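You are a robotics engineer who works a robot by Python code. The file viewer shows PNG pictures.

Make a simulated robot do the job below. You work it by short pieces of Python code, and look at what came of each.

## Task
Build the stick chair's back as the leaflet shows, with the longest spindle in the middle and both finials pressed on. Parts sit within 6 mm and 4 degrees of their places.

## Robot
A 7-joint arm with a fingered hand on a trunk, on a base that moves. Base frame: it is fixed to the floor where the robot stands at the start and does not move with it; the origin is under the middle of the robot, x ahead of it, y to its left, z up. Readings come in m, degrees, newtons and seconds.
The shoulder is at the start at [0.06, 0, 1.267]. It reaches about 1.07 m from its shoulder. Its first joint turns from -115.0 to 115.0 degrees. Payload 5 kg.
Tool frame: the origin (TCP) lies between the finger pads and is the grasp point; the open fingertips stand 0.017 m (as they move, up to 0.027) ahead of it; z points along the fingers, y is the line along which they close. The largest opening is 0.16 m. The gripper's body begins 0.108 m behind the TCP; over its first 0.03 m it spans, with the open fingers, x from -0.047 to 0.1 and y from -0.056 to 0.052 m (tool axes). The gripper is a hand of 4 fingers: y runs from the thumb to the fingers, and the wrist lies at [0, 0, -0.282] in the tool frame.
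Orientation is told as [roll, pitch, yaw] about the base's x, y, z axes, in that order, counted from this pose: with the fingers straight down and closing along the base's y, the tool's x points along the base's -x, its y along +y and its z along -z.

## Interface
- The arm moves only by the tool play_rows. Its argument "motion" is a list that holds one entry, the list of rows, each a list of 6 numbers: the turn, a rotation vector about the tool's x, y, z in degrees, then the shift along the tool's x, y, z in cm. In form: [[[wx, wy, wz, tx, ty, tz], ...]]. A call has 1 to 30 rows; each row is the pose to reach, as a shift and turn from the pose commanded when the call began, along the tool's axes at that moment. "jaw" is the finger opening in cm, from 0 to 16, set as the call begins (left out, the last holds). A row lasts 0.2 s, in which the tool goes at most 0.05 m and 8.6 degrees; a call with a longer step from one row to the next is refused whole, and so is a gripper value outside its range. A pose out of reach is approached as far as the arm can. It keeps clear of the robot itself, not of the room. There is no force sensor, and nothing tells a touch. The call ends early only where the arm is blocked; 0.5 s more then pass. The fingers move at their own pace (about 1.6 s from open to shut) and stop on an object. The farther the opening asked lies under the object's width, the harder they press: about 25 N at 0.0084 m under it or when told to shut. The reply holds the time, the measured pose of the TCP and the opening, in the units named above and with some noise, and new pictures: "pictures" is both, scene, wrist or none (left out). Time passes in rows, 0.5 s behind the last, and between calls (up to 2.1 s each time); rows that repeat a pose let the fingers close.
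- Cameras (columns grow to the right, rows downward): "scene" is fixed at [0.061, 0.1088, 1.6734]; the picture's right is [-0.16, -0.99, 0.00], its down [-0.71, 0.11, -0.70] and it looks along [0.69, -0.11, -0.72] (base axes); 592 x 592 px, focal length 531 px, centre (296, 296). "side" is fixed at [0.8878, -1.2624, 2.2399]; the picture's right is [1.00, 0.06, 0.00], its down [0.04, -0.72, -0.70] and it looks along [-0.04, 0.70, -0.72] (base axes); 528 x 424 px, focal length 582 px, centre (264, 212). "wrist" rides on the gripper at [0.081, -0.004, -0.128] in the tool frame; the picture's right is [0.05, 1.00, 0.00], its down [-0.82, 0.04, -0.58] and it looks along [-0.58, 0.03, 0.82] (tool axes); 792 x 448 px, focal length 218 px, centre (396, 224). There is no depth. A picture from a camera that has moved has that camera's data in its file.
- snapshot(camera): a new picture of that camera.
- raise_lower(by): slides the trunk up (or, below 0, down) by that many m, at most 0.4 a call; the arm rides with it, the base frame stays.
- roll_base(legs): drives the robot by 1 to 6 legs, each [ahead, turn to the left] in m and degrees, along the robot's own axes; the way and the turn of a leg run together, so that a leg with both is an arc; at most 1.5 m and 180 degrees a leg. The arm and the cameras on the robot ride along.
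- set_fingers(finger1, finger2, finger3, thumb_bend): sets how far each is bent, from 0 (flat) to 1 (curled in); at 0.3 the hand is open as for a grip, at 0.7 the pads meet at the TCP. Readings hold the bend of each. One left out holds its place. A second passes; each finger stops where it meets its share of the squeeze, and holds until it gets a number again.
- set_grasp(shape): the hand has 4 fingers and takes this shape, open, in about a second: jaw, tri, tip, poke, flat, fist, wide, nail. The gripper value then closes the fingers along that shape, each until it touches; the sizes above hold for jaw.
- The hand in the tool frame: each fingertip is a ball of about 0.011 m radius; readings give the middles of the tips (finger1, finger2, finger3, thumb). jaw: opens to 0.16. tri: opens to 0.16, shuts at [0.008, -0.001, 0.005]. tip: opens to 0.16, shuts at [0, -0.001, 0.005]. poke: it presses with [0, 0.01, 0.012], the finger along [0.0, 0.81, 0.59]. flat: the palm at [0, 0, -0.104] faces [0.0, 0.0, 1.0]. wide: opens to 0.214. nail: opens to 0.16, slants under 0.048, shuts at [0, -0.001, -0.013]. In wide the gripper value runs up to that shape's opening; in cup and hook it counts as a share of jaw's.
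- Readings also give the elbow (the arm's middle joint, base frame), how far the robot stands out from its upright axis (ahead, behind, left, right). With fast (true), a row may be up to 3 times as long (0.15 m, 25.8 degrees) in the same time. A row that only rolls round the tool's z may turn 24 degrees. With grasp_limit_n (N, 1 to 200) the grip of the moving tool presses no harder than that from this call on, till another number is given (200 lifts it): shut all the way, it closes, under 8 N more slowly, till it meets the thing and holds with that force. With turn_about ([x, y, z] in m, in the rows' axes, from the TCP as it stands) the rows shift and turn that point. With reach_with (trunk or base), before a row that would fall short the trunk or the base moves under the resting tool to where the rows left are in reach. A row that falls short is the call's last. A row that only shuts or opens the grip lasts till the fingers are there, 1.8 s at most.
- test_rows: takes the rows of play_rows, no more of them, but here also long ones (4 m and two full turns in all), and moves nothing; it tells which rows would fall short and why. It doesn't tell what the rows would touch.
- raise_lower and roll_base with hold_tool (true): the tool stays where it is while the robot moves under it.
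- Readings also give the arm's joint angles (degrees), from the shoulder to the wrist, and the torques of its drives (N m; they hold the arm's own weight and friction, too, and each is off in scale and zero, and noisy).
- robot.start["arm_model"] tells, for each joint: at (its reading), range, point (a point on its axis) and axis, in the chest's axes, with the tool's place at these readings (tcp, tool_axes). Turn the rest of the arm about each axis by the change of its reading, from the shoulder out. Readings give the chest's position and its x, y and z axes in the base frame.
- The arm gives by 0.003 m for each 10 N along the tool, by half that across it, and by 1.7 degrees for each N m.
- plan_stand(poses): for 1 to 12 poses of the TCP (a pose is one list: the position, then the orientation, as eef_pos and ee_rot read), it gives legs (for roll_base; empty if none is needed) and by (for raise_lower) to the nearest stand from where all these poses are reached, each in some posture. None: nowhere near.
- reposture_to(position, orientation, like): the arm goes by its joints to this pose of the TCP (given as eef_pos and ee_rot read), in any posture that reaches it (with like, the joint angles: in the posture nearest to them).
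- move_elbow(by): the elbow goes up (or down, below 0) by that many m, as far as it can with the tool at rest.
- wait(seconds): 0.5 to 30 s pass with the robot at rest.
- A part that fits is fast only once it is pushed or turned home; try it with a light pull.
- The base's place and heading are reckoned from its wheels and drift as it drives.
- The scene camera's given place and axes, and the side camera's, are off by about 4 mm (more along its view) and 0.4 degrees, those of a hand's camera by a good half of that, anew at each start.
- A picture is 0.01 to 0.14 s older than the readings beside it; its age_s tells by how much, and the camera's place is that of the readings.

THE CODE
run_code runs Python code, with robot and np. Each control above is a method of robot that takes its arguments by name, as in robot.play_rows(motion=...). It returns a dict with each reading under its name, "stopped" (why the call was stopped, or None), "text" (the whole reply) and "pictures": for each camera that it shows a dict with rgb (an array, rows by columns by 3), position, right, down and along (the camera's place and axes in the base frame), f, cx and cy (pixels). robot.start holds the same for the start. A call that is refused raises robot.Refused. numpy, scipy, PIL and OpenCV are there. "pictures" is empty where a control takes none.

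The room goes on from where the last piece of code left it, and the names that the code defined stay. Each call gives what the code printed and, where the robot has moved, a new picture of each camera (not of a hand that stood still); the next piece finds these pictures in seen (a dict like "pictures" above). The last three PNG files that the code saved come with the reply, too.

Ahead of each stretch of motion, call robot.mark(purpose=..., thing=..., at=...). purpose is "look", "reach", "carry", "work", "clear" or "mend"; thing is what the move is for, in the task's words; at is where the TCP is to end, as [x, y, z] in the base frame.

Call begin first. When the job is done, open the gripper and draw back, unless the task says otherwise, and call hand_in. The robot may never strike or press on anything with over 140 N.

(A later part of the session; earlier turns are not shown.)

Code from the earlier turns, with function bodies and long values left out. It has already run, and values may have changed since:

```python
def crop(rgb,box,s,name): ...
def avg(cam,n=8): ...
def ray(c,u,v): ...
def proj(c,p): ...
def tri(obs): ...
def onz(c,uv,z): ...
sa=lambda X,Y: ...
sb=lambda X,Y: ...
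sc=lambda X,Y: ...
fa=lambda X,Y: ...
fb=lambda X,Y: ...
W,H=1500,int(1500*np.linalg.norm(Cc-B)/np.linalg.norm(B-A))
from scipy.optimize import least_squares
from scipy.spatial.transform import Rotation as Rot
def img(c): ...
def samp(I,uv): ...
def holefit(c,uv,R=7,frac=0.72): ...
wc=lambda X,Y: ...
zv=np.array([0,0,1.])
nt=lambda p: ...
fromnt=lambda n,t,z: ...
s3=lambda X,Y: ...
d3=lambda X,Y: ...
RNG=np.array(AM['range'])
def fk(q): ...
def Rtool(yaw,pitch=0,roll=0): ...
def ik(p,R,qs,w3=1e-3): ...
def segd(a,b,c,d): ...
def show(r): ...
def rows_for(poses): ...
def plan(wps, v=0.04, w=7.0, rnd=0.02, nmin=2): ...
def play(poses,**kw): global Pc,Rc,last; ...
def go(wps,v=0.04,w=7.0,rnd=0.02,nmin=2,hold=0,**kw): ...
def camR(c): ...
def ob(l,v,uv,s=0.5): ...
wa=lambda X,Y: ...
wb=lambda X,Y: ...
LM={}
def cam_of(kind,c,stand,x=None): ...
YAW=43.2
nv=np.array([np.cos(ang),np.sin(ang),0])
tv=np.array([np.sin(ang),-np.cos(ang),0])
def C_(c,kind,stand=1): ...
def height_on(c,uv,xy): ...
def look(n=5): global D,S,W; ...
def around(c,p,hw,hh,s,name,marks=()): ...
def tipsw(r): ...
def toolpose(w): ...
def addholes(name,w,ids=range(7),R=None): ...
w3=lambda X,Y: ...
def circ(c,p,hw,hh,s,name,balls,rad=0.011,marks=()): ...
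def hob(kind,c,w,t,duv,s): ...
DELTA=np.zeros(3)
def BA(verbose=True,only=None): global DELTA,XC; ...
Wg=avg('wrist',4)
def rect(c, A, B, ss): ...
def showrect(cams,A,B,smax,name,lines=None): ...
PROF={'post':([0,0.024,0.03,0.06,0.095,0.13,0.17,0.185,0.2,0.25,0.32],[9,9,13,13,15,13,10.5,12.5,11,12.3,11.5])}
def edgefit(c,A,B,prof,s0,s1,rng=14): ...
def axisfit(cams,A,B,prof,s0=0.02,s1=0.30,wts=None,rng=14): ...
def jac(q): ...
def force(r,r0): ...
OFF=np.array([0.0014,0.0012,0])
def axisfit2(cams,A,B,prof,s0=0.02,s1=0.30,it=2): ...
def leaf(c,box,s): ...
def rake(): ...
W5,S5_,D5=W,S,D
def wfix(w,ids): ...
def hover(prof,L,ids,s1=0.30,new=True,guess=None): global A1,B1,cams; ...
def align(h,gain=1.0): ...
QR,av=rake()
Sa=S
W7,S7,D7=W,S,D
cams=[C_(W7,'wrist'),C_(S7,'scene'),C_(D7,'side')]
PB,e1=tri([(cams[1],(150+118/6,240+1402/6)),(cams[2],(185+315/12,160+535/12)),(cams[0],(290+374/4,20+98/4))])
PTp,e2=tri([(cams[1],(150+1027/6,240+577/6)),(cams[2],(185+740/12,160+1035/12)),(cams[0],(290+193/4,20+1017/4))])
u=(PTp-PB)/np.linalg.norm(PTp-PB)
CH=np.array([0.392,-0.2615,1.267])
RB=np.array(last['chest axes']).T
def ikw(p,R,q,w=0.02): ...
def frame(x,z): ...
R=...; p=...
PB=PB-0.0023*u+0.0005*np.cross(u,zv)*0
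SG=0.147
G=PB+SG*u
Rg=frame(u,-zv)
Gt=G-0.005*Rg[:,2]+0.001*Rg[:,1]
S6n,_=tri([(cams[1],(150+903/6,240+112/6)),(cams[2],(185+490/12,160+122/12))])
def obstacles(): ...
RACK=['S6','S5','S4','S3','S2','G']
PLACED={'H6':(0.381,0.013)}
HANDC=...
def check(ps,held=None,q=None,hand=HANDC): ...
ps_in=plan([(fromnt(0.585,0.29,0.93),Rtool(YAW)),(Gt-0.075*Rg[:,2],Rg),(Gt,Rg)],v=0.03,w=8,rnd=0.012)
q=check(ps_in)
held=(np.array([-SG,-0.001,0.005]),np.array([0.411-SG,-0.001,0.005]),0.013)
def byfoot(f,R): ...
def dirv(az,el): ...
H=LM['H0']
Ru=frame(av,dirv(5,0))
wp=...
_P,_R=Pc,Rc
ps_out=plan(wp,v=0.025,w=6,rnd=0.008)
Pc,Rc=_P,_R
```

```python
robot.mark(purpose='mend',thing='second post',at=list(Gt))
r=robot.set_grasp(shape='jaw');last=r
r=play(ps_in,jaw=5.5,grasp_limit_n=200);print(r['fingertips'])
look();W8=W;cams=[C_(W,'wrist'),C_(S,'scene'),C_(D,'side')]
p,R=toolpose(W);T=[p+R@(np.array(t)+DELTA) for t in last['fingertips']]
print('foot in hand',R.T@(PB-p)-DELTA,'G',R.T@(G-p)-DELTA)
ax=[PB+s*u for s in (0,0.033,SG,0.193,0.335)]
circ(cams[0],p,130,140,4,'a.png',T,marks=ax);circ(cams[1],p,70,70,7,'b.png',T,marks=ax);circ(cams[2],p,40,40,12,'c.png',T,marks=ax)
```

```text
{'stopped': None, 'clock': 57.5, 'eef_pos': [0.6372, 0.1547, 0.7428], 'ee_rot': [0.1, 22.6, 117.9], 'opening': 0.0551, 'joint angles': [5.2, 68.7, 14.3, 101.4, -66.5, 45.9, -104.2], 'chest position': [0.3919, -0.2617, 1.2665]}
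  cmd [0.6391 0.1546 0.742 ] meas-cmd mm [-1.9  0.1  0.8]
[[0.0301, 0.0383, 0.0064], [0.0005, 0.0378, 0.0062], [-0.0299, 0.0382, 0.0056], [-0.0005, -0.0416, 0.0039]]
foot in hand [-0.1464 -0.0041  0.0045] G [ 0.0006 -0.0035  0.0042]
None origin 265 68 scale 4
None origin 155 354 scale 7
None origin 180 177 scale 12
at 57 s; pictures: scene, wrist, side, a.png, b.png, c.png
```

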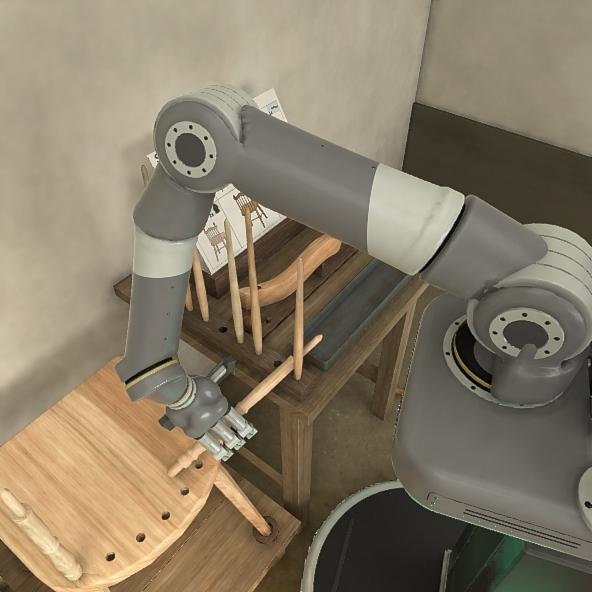

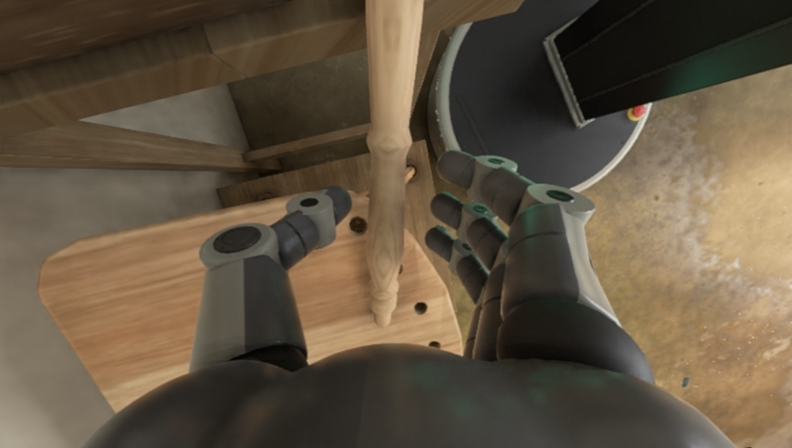

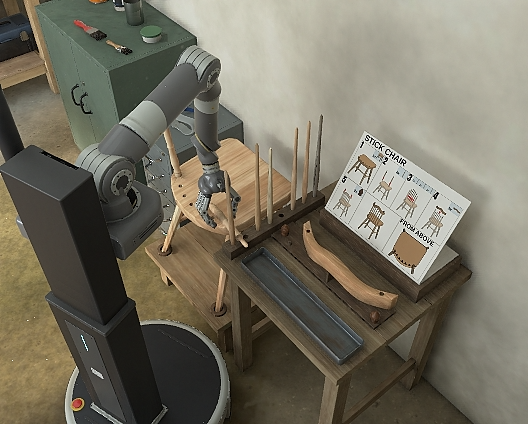

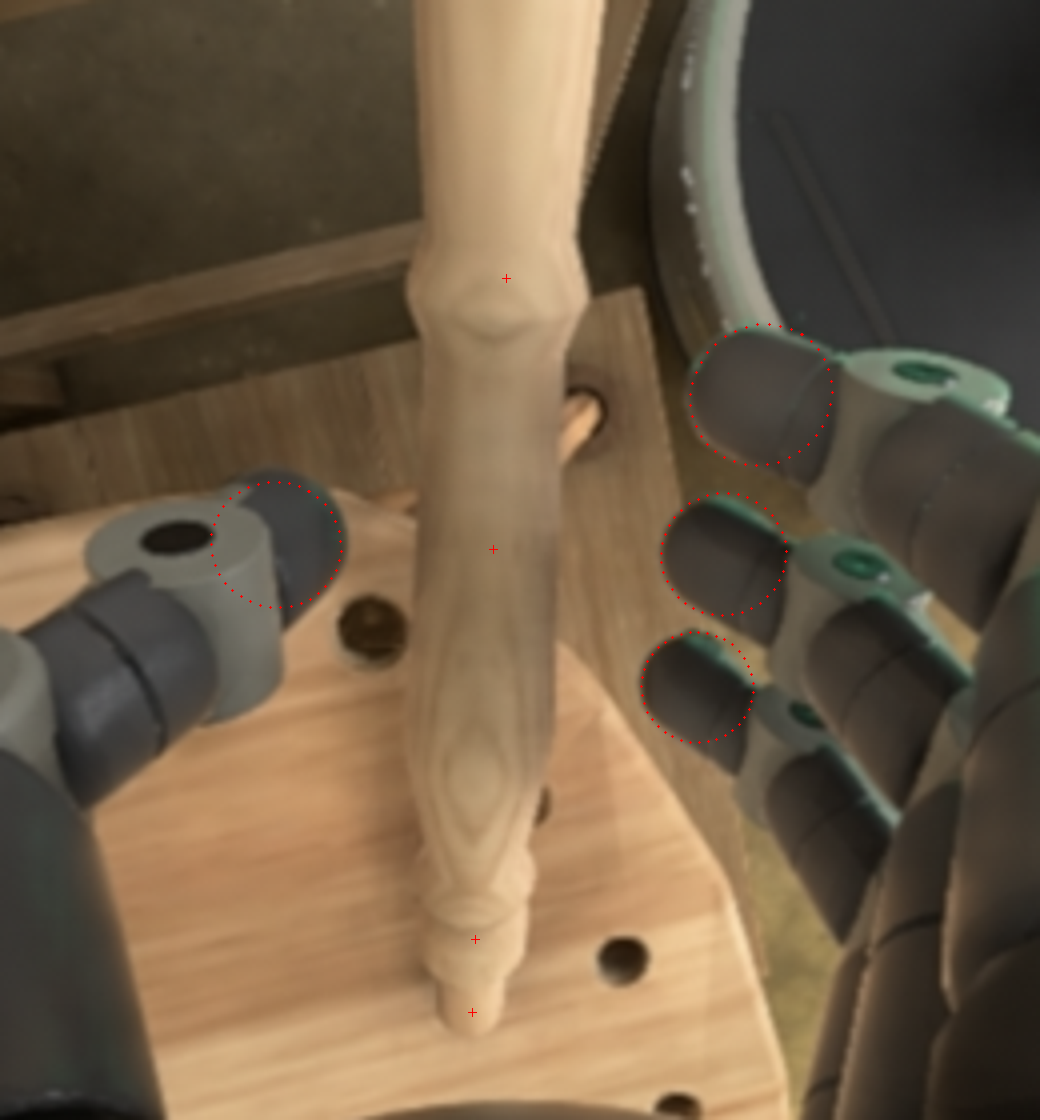

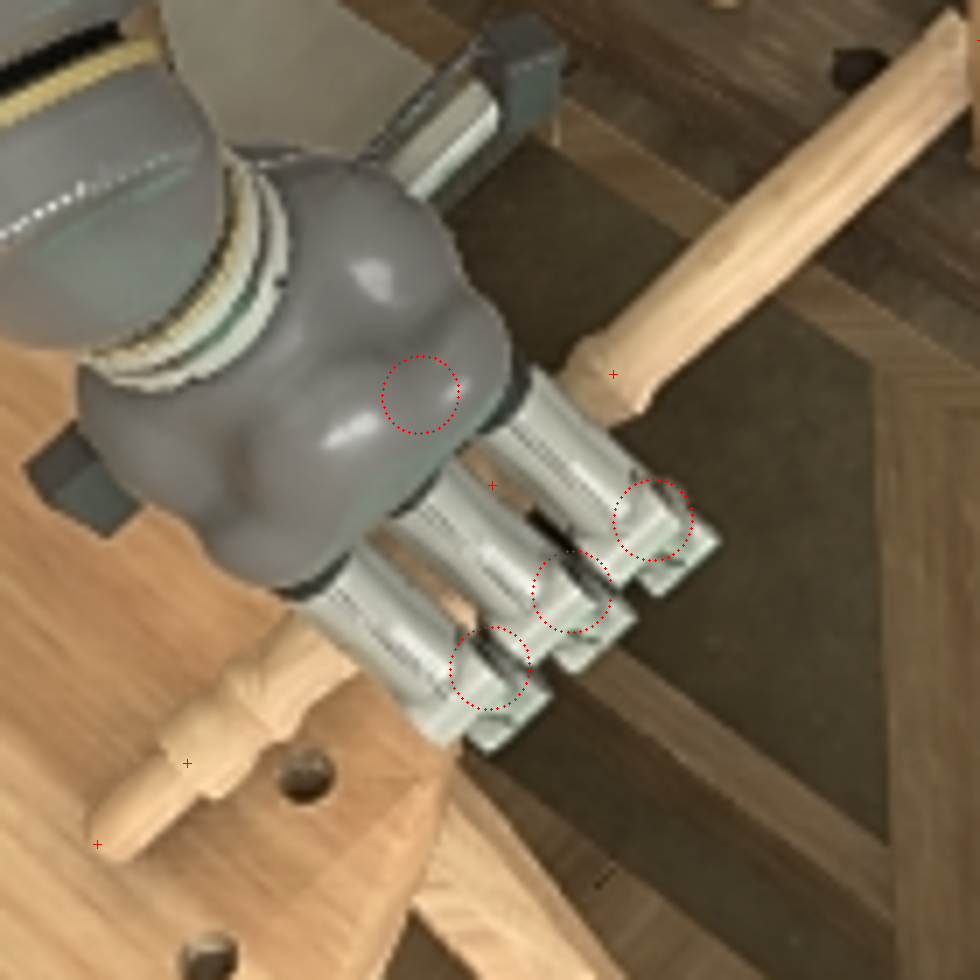

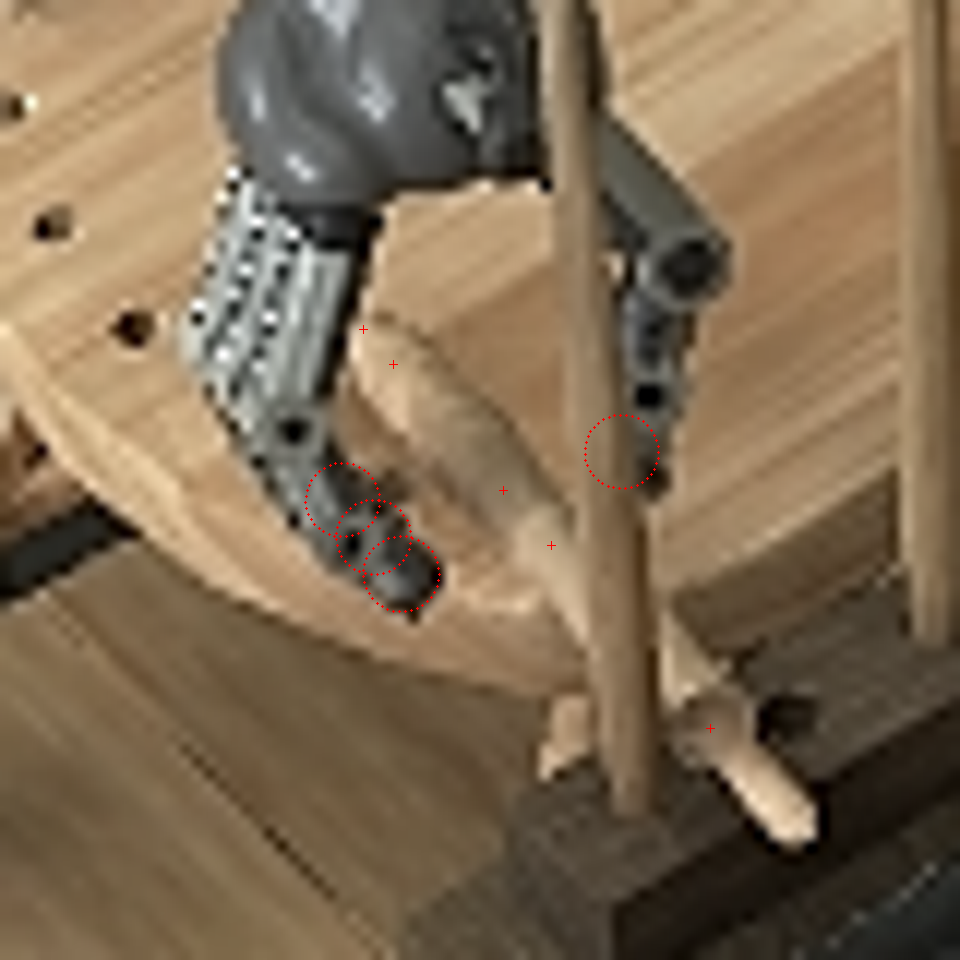

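```python
pc=Pc-0.003*Rc[:,1]
r=play([(pc,Rc)]*3,jaw=0);print(r['fingertips'])
r=go([(Pc+0.015*nv+0.03*zv,None)],v=0.015);print(r['fingertips'])
look(3);cams=[C_(W,'wrist'),C_(S,'scene'),C_(D,'side')]
p,R=toolpose(W);A=p+R@(held[0]+DELTA);B=p+R@(held[1]+DELTA)
showrect(cams,A,B,0.43,'a.png')
Ru=frame(av,dirv(8,0))
wp=[byfoot(fromnt(0.59,0.20,0.725),frame(dirv(-52,46),dirv(-20,-55))),byfoot(fromnt(0.575,0.25,0.72),frame(dirv(-48,70),dirv(-5,-22))),byfoot(H+0.015*av,Ru)]
ps_out=plan(wp,v=0.025,w=6,rnd=0.01);check(ps_out,held);print(robot.test_rows(motion=[rows_for(ps_out)])['text'])
```

```text
{'stopped': None, 'clock': 58.5, 'eef_pos': [0.6405, 0.1551, 0.7429], 'ee_rot': [0.1, 22.6, 117.9], 'opening': 0.0309, 'joint angles': [5.4, 68.8, 14.2, 100.9, -66.4, 46.1, -104.8], 'chest position': [0.3919, -0.2617, 1.2664]}
  cmd [0.6417 0.156  0.742 ] meas-cmd mm [-1.2 -0.9  0.9]
[[0.0296, 0.0267, 0.0068], [-0.0005, 0.0258, 0.0053], [-0.03, 0.026, 0.0064], [0.0006, -0.0275, 0.0043]]
{'stopped': None, 'clock': 59.9, 'eef_pos': [0.6508, 0.1659, 0.7722], 'ee_rot': [0.1, 22.6, 117.9], 'opening': 0.0087, 'joint angles': [6.8, 65.4, 15.4, 101.3, -65.0, 49.0, -108.9], 'chest position': [0.392, -0.2617, 1.2664]}
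  cmd [0.6527 0.1662 0.772 ] meas-cmd mm [-1.9 -0.3  0.2]
[[0.0295, 0.0129, 0.0061], [-0.0006, 0.0136, 0.0065], [-0.0293, 0.0153, 0.0063], [-0.0001, -0.0143, 0.0023]]
n 18 q [ -54.   95.  -14.   96. -100.   92. -108.] zmin 0.686 {('held', 'S6'): (np.float64(0.015), 0), ('held', 'S5'): (np.float64(0.023), 7)}
every row is in reach
fingertips at the last pose, as now bent (base frame): [[0.643, 0.171, 0.862], [0.646, 0.17, 0.832], [0.647, 0.17, 0.802], [0.639, 0.197, 0.834]]
at 60 s; pictures: scene, wrist, side, a.png
```

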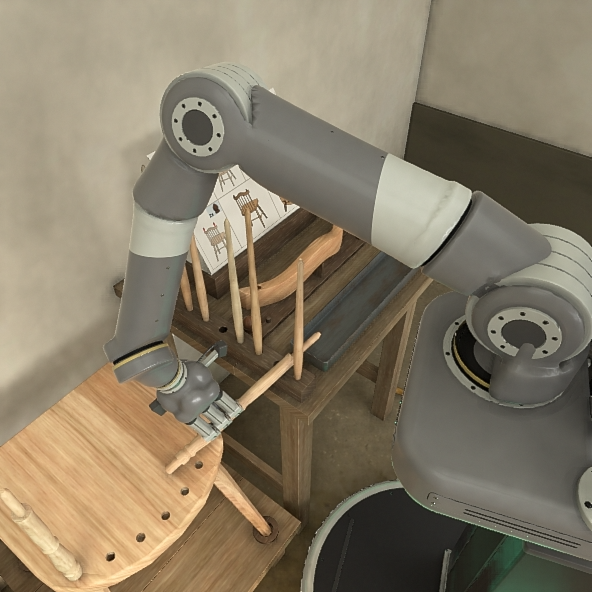

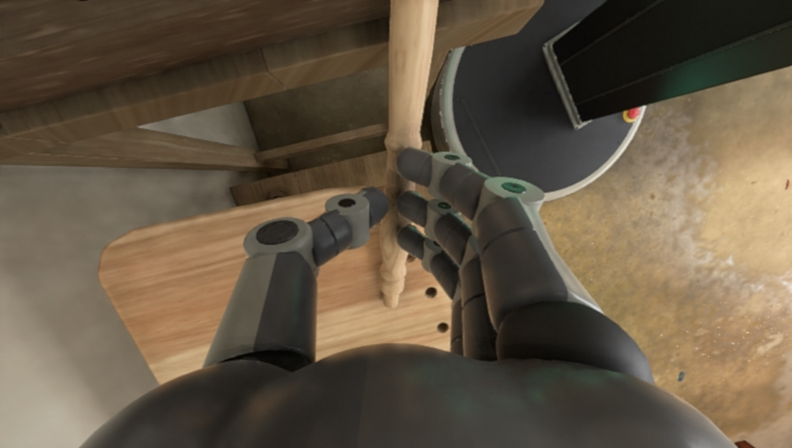

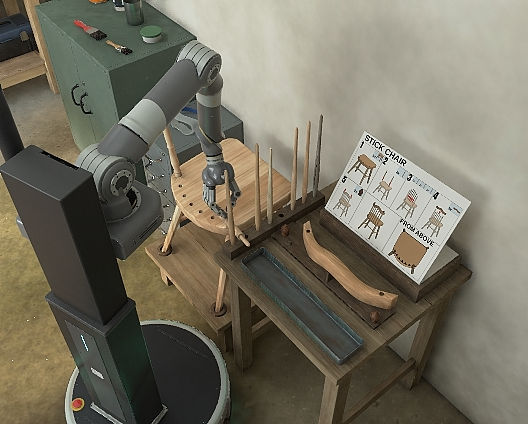

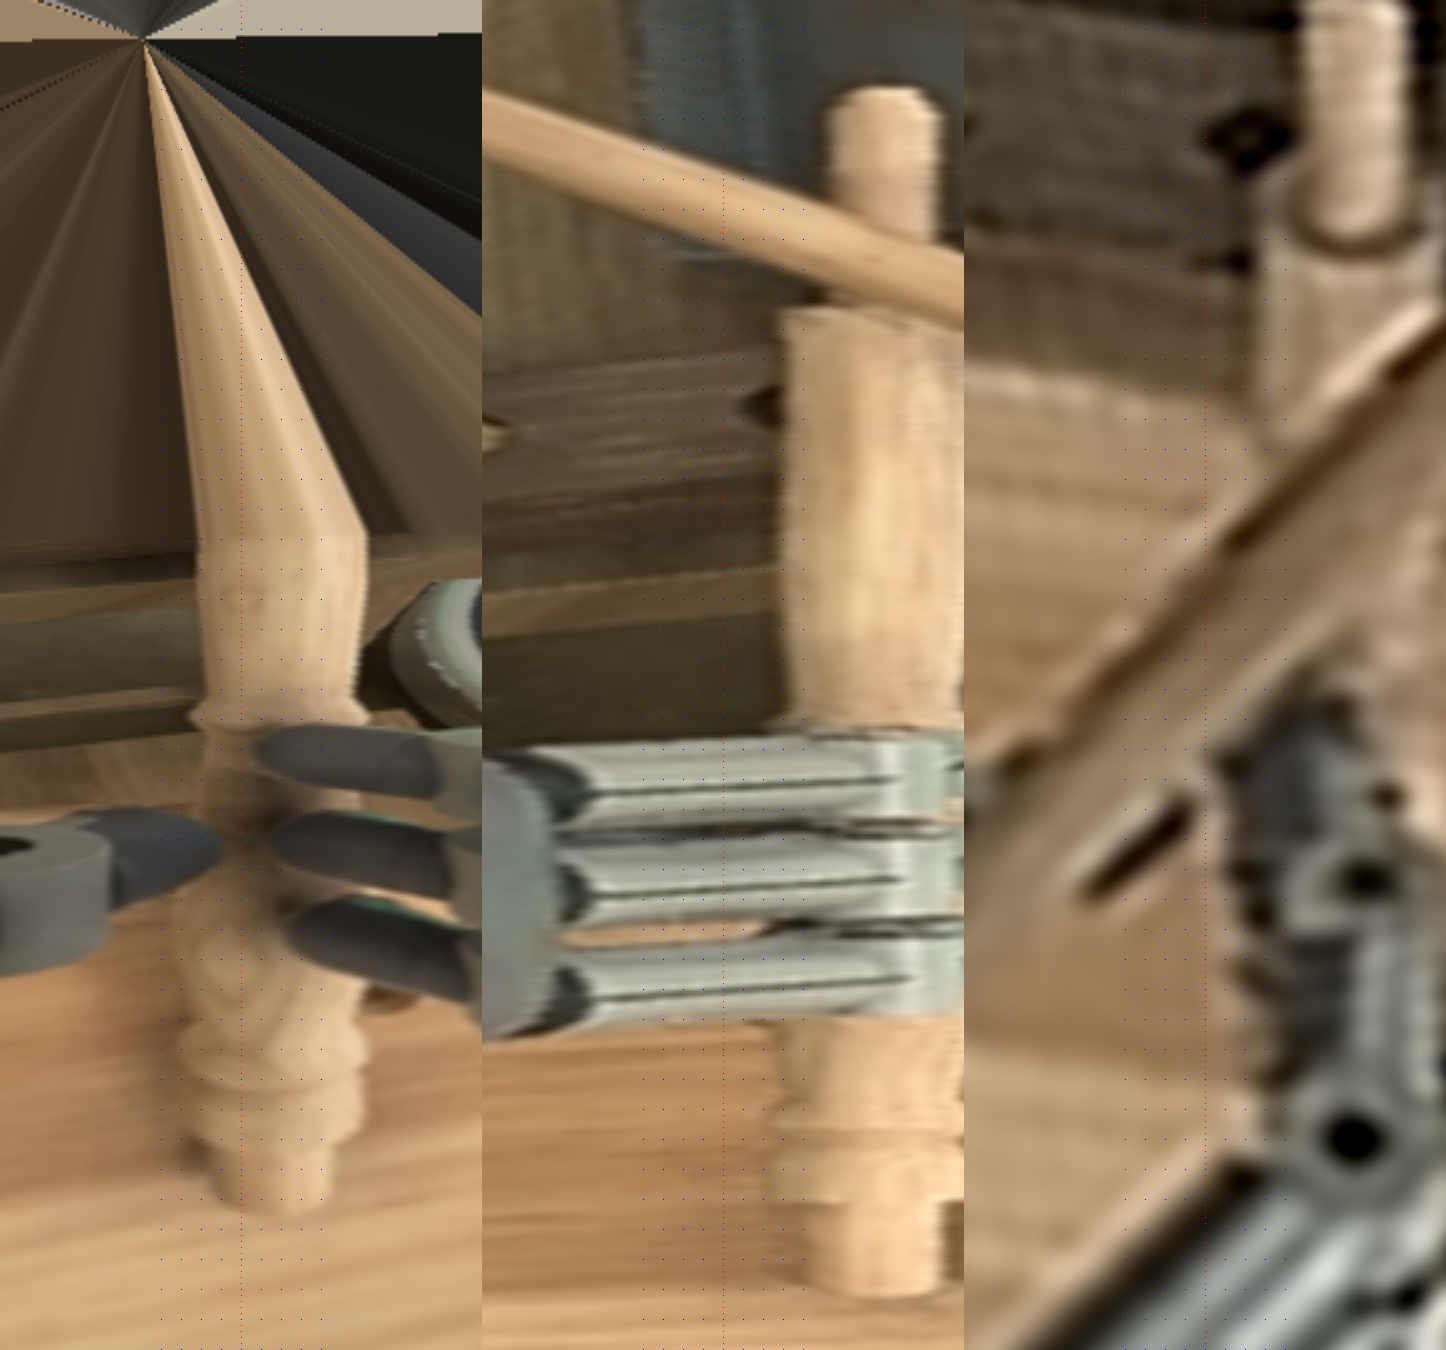

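```python
r=play([(Pc,Rc)]*2,jaw=5.5)
look();cams=[C_(W,'wrist'),C_(S,'scene'),C_(D,'side')]
crop(S['rgb'],(150,300,350,490),6,'a.png');crop(D['rgb'],(185,160,275,265),12,'b.png');crop(W['rgb'],(290,0,500,360),3.5,'c.png')
```

```text
{'stopped': None, 'clock': 61.2, 'eef_pos': [0.6508, 0.166, 0.7721], 'ee_rot': [0.1, 22.6, 117.9], 'opening': 0.0539, 'joint angles': [6.8, 65.4, 15.4, 101.3, -65.0, 49.0, -108.9], 'chest position': [0.392, -0.2617, 1.2664]}
  cmd [0.6527 0.1662 0.772 ] meas-cmd mm [-1.9 -0.2  0.1]
at 61 s; pictures: scene, wrist, side, a.png, b.png, c.png
```

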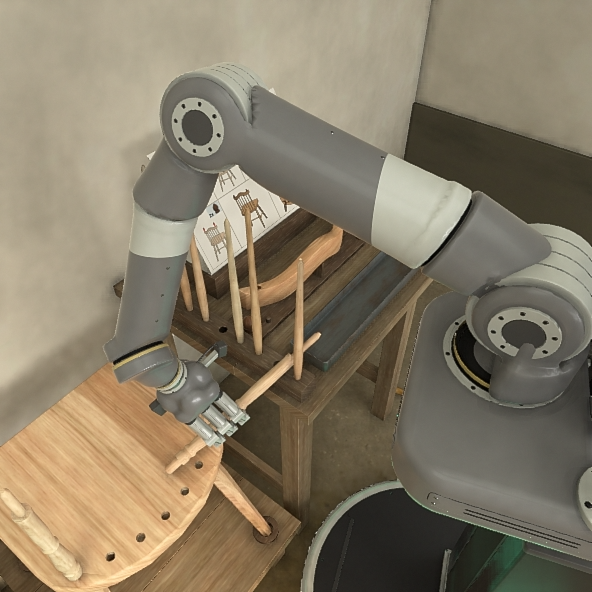

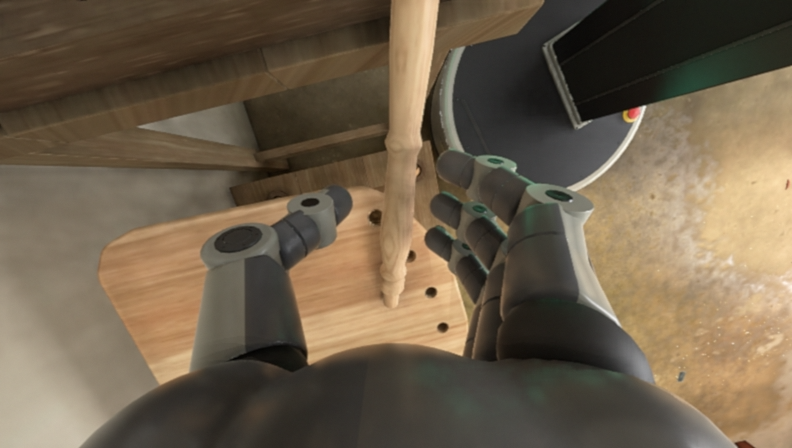

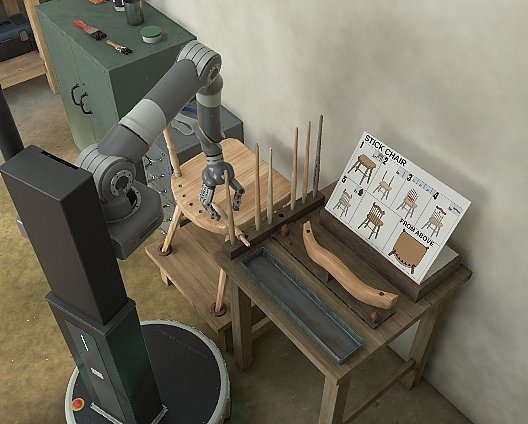

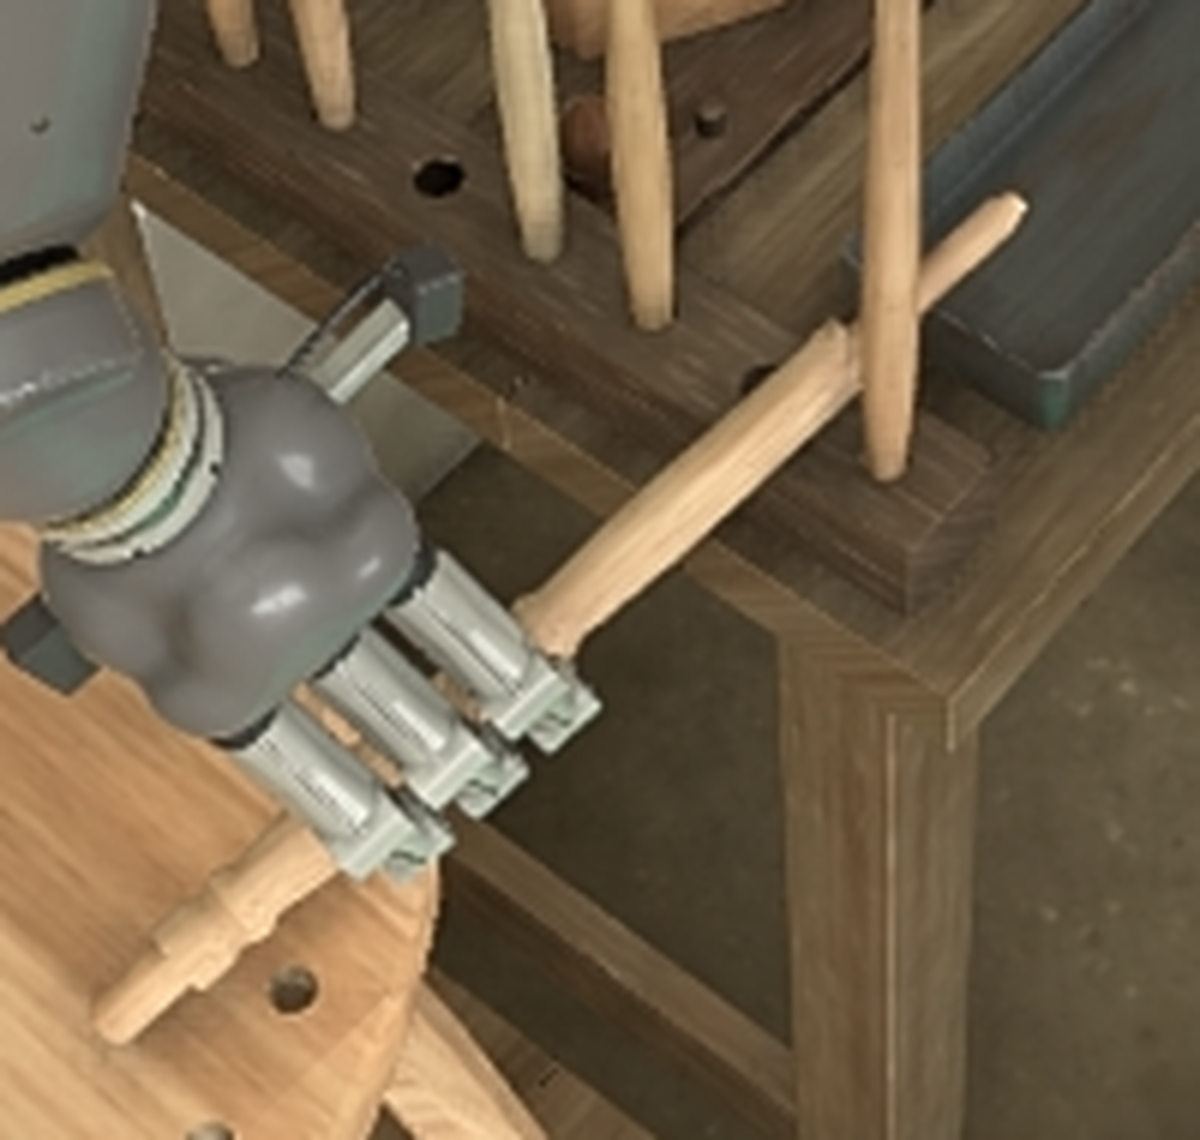

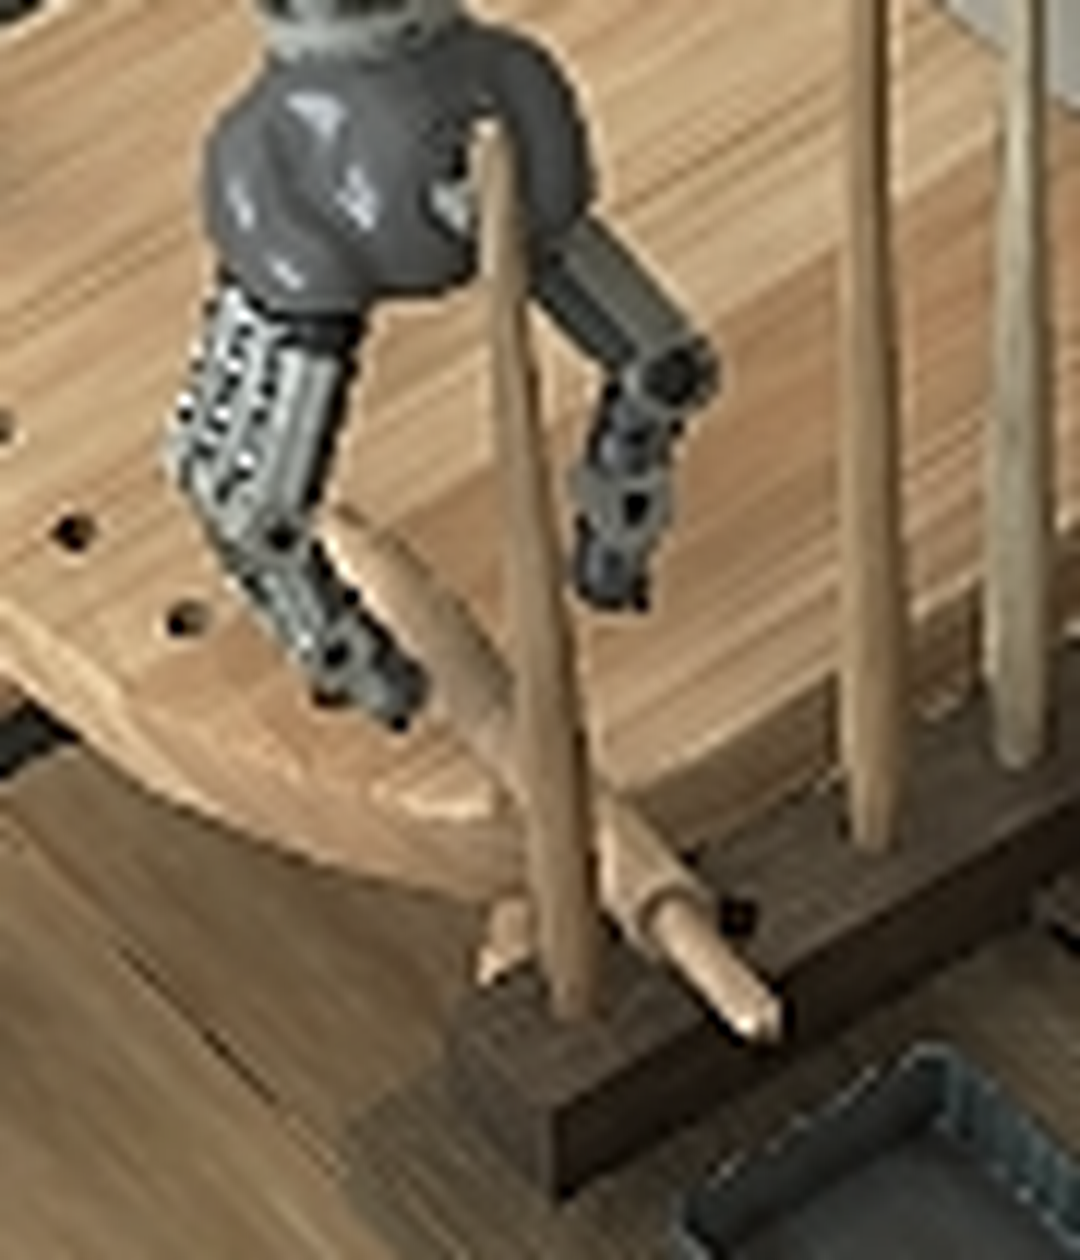

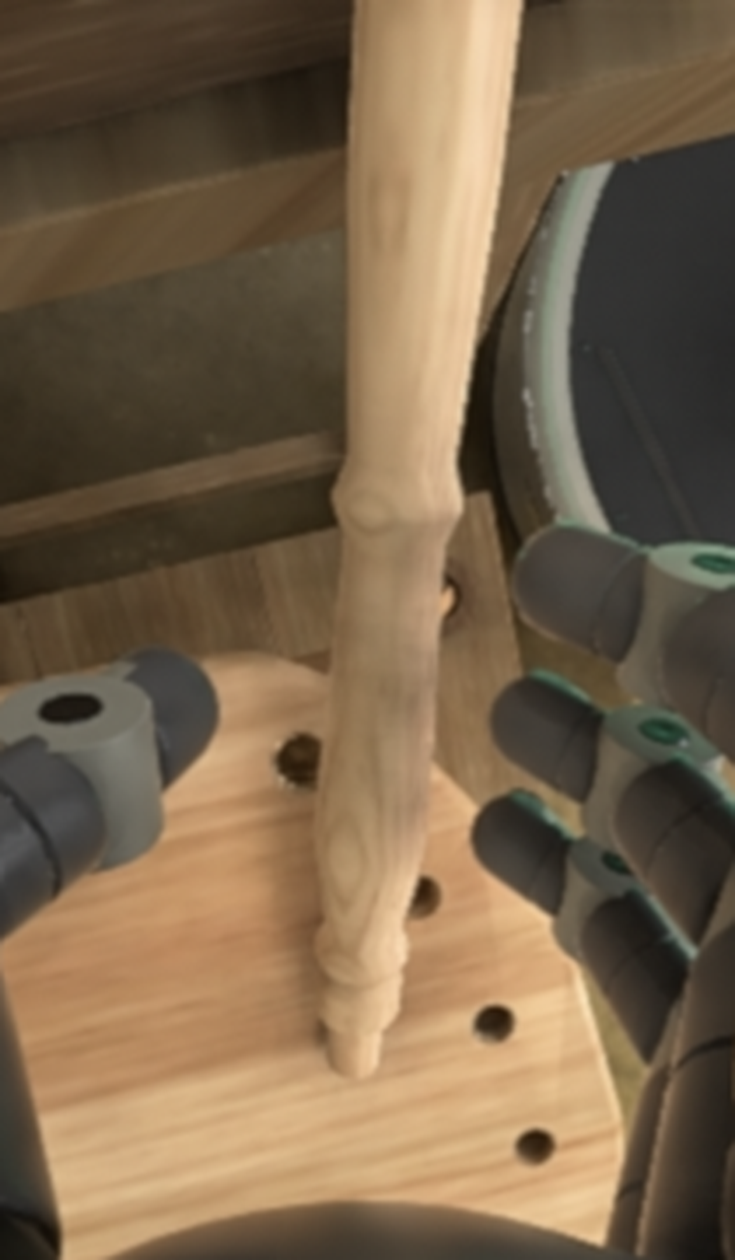

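```python
PB,e1=tri([(cams[1],(150+108/6,300+1028/6)),(cams[0],(290+354/3.5,1062/3.5))])
PTp,e2=tri([(cams[1],(150+1019/6,300+203/6)),(cams[2],(185+765/12,160+1020/12))])
PB=onz(cams[1],(150+108/6,300+1028/6),0.679)
u=(PTp-PB)/np.linalg.norm(PTp-PB);print(nt(PB),e1,nt(PTp),e2,np.linalg.norm(PTp-PB),nt(u))
PROF['post']=([0,0.03,0.033,0.06,0.10,0.145,0.18,0.193,0.205,0.25,0.33],[9,9.5,13,12.5,15,12.6,10.5,12.5,11,12.5,11.5])
a,b,e,q_,ok=edgefit(cams[0],PB,PTp,PROF['post'],0.03,0.25);print(a,b)
a2,b2,e2_,q_,ok=edgefit(cams[1],PB,PTp,PROF['post'],0.02,0.33);print(a2,b2)
G=PB+SG*u;f=SG/0.41
Rg=frame(u,-zv);Bm=np.array([Rg[:,1],Rg[:,2]]).T
dd=np.linalg.solve(np.array([e@Bm,e2_@Bm]),[a*(1-f)+b*f,a2*(1-f)+b2*f]);print('corr y,z',dd);G=G+Bm@dd
p,R=toolpose(W);err=p+R@DELTA-Pc;print('hand offset',err)
Gt=G-0.004*Rg[:,2]+0.001*Rg[:,1]-err
r=go([(Gt,Rg)],v=0.012)
r=play([(Pc,Rc)],jaw=0);print(r['fingertips'])
look(3);cams=[C_(W,'wrist'),C_(S,'scene'),C_(D,'side')]
p,R=toolpose(W);A=p+R@(held[0]+DELTA);B=p+R@(held[1]+DELTA)
showrect(cams,A,B,0.43,'a.png')
```

```text
[0.6159 0.2004 0.679 ] [0.0009313318386826184, 0.0009313318386825919] [0.5139 0.5599 0.84  ] [0.0012527555403760381, 0.0012527555403761268] 0.40694706020495836 [-0.2506  0.8835  0.3957]
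-0.00025 -0.0005
-0.00125 0.00025
corr y,z [-0.0004 -0.0008]
hand offset [-0.0028 -0.0017 -0.0013]
{'stopped': None, 'clock': 62.7, 'eef_pos': [0.6477, 0.1579, 0.7427], 'ee_rot': [0.0, 23.3, 117.7], 'opening': 0.0536, 'joint angles': [5.4, 69.1, 13.9, 99.6, -65.9, 47.3, -106.4], 'chest position': [0.392, -0.2616, 1.2665]}
  cmd [0.6496 0.1588 0.7429] meas-cmd mm [-1.9 -0.9 -0.2]
{'stopped': None, 'clock': 64.4, 'eef_pos': [0.6463, 0.1578, 0.7419], 'ee_rot': [0.0, 23.3, 117.5], 'opening': 0.0202, 'joint angles': [5.4, 69.1, 13.9, 99.7, -65.8, 47.3, -106.2], 'chest position': [0.392, -0.2617, 1.2664]}
  cmd [0.6496 0.1588 0.7429] meas-cmd mm [-3.3 -1.  -1. ]
[[0.0299, 0.0208, 0.0057], [0.0004, 0.0213, 0.0065], [-0.0308, 0.0216, 0.0055], [-0.0003, -0.0233, 0.005]]
at 64 s; pictures: scene, wrist, side, a.png
```

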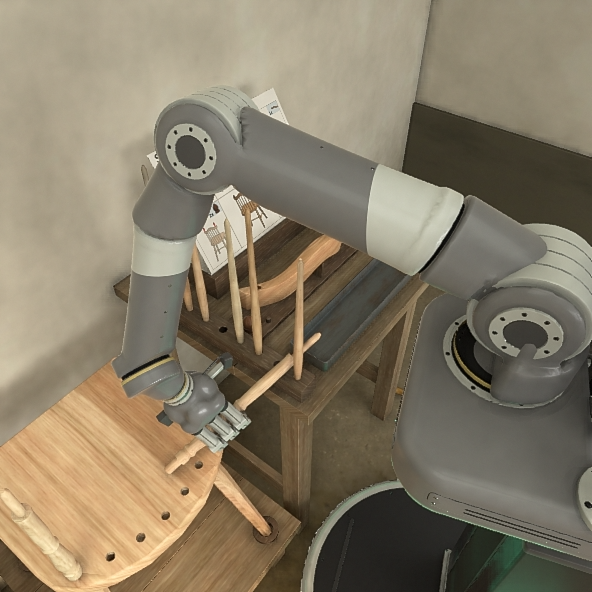

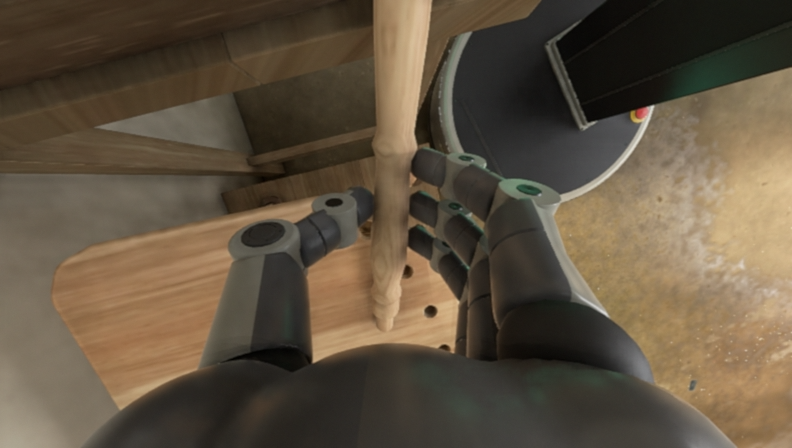

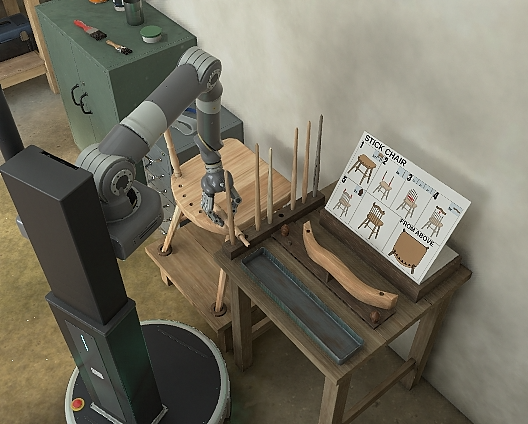

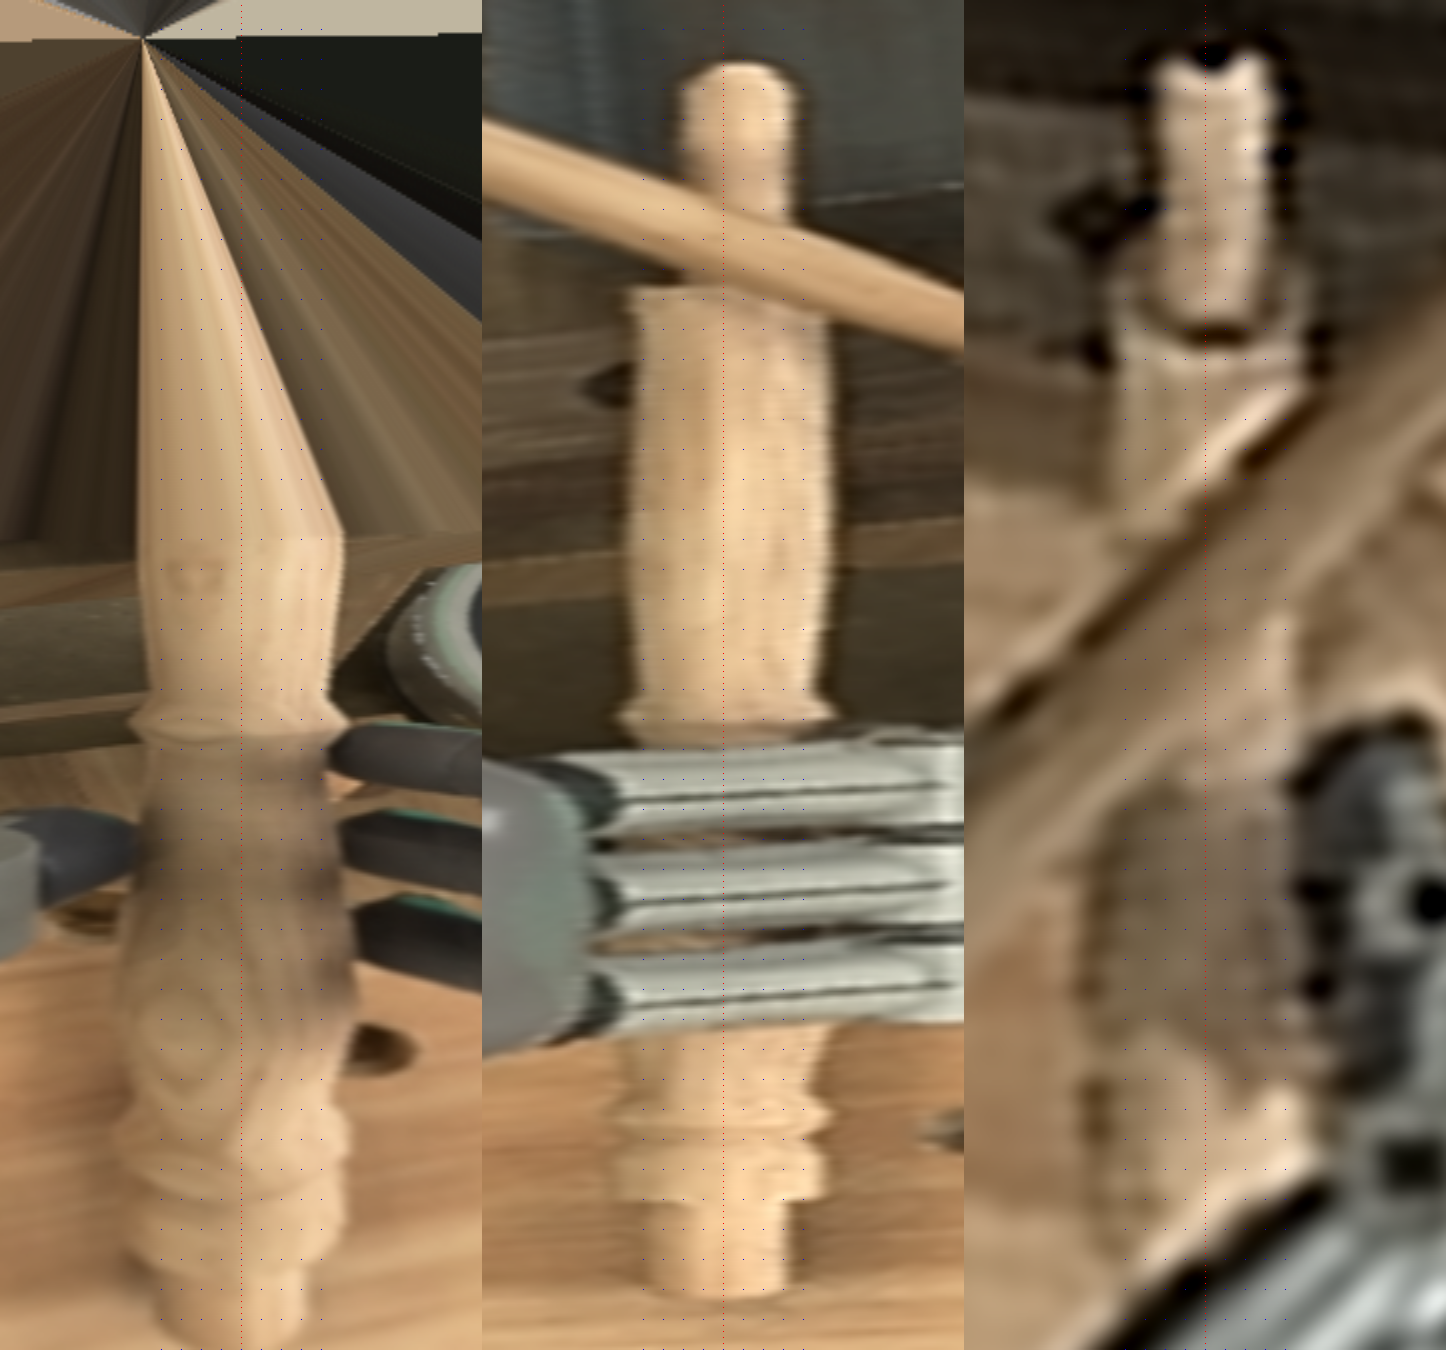

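```python
r=go([(Pc+0.01*nv+0.03*zv,None)],v=0.015);print(r['fingertips'])
assert 0.017<r['opening']<0.024
w=avg('wrist',2);c=C_(w,'wrist');p,R=toolpose(w);A=p+R@(held[0]+DELTA);B=p+R@(held[1]+DELTA)
print(edgefit(c,A,B,PROF['post'],0.03,0.25),edgefit(C_(avg('scene',2),'scene'),A,B,PROF['post'],0.02,0.33))
wp=[byfoot(fromnt(0.59,0.20,0.725),frame(dirv(-52,46),dirv(-20,-55))),byfoot(fromnt(0.575,0.25,0.72),frame(dirv(-48,70),dirv(-5,-22))),byfoot(H+0.018*av+OFF,Ru)]
ps_out=plan(wp,v=0.02,w=5,rnd=0.01);check(ps_out,held)
```

```text
{'stopped': None, 'clock': 65.6, 'eef_pos': [0.6572, 0.1654, 0.773], 'ee_rot': [0.0, 23.2, 117.5], 'opening': 0.0201, 'joint angles': [6.6, 65.4, 14.9, 100.7, -64.5, 49.8, -109.7], 'chest position': [0.392, -0.2617, 1.2664]}
  cmd [0.6569 0.1656 0.7729] meas-cmd mm [ 0.3 -0.2  0.1]
[[0.0299, 0.0208, 0.0057], [0.0004, 0.0213, 0.0065], [-0.0308, 0.0216, 0.0055], [0.0, -0.0222, 0.0039]]
(np.float64(0.0005), 0.00075, array([-0.8903, -0.4553,  0.0125]), np.float64(0.6556110291283104), np.float64(1.0)) (np.float64(-0.0032500000000000003), 0.002, array([-0.6665, -0.5745, -0.4751]), np.float64(0.5963680804311076), np.float64(1.0))
n 21 q [ -54.   95.  -14.   97. -100.   92. -108.] zmin 0.689 {('held', 'S6'): (np.float64(0.017), 0), ('held', 'S5'): (np.float64(0.023), 8)}
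at 66 s; pictures: scene, wrist, side
```

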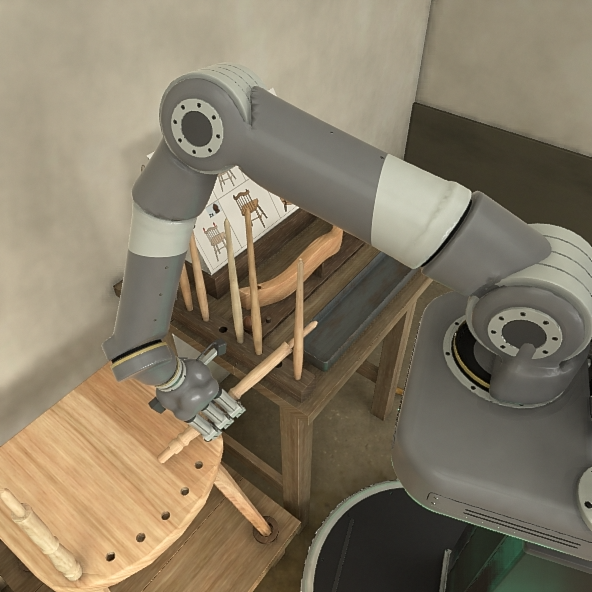

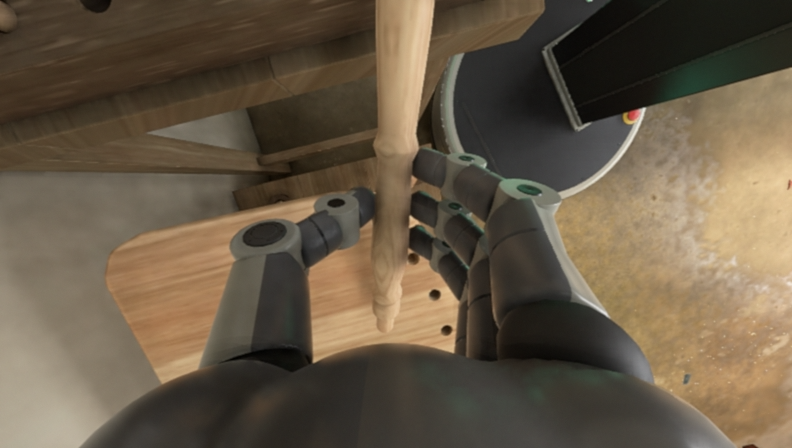

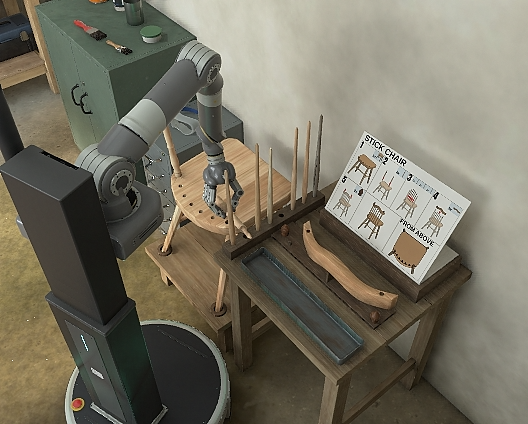

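```python
r=play(ps_out);print(r['fingertips'])
look();W9=W;cams=[C_(W,'wrist'),C_(S,'scene'),C_(D,'side')]
p,R=toolpose(W);A=p+R@(held[0]+DELTA);B=p+R@(held[1]+DELTA)
showrect(cams,A,B,0.43,'a.png')
around(cams[0],H+[0,0,0.02],70,50,9,'b.png',[H,A,LM['H1']]);around(cams[2],H+[0,0,0.02],30,30,16,'c.png',[H,A])
```

```text
{'stopped': None, 'clock': 70.1, 'eef_pos': [0.6386, 0.1832, 0.8347], 'ee_rot': [-148.4, 85.0, 39.8], 'opening': 0.0201, 'joint angles': [-54.7, 95.1, -14.3, 96.8, -98.9, 91.8, -108.1], 'chest position': [0.3918, -0.2617, 1.2666]}
  cmd [0.6394 0.1844 0.835 ] meas-cmd mm [-0.8 -1.2 -0.3]
[[0.0299, 0.0208, 0.0057], [-0.0002, 0.02, 0.0075], [-0.0308, 0.0216, 0.0055], [0.0, -0.0222, 0.0039]]
b.png origin 313 268 scale 9
c.png origin 197 188 scale 16
at 70 s; pictures: scene, wrist, side, a.png, b.png, c.png
```

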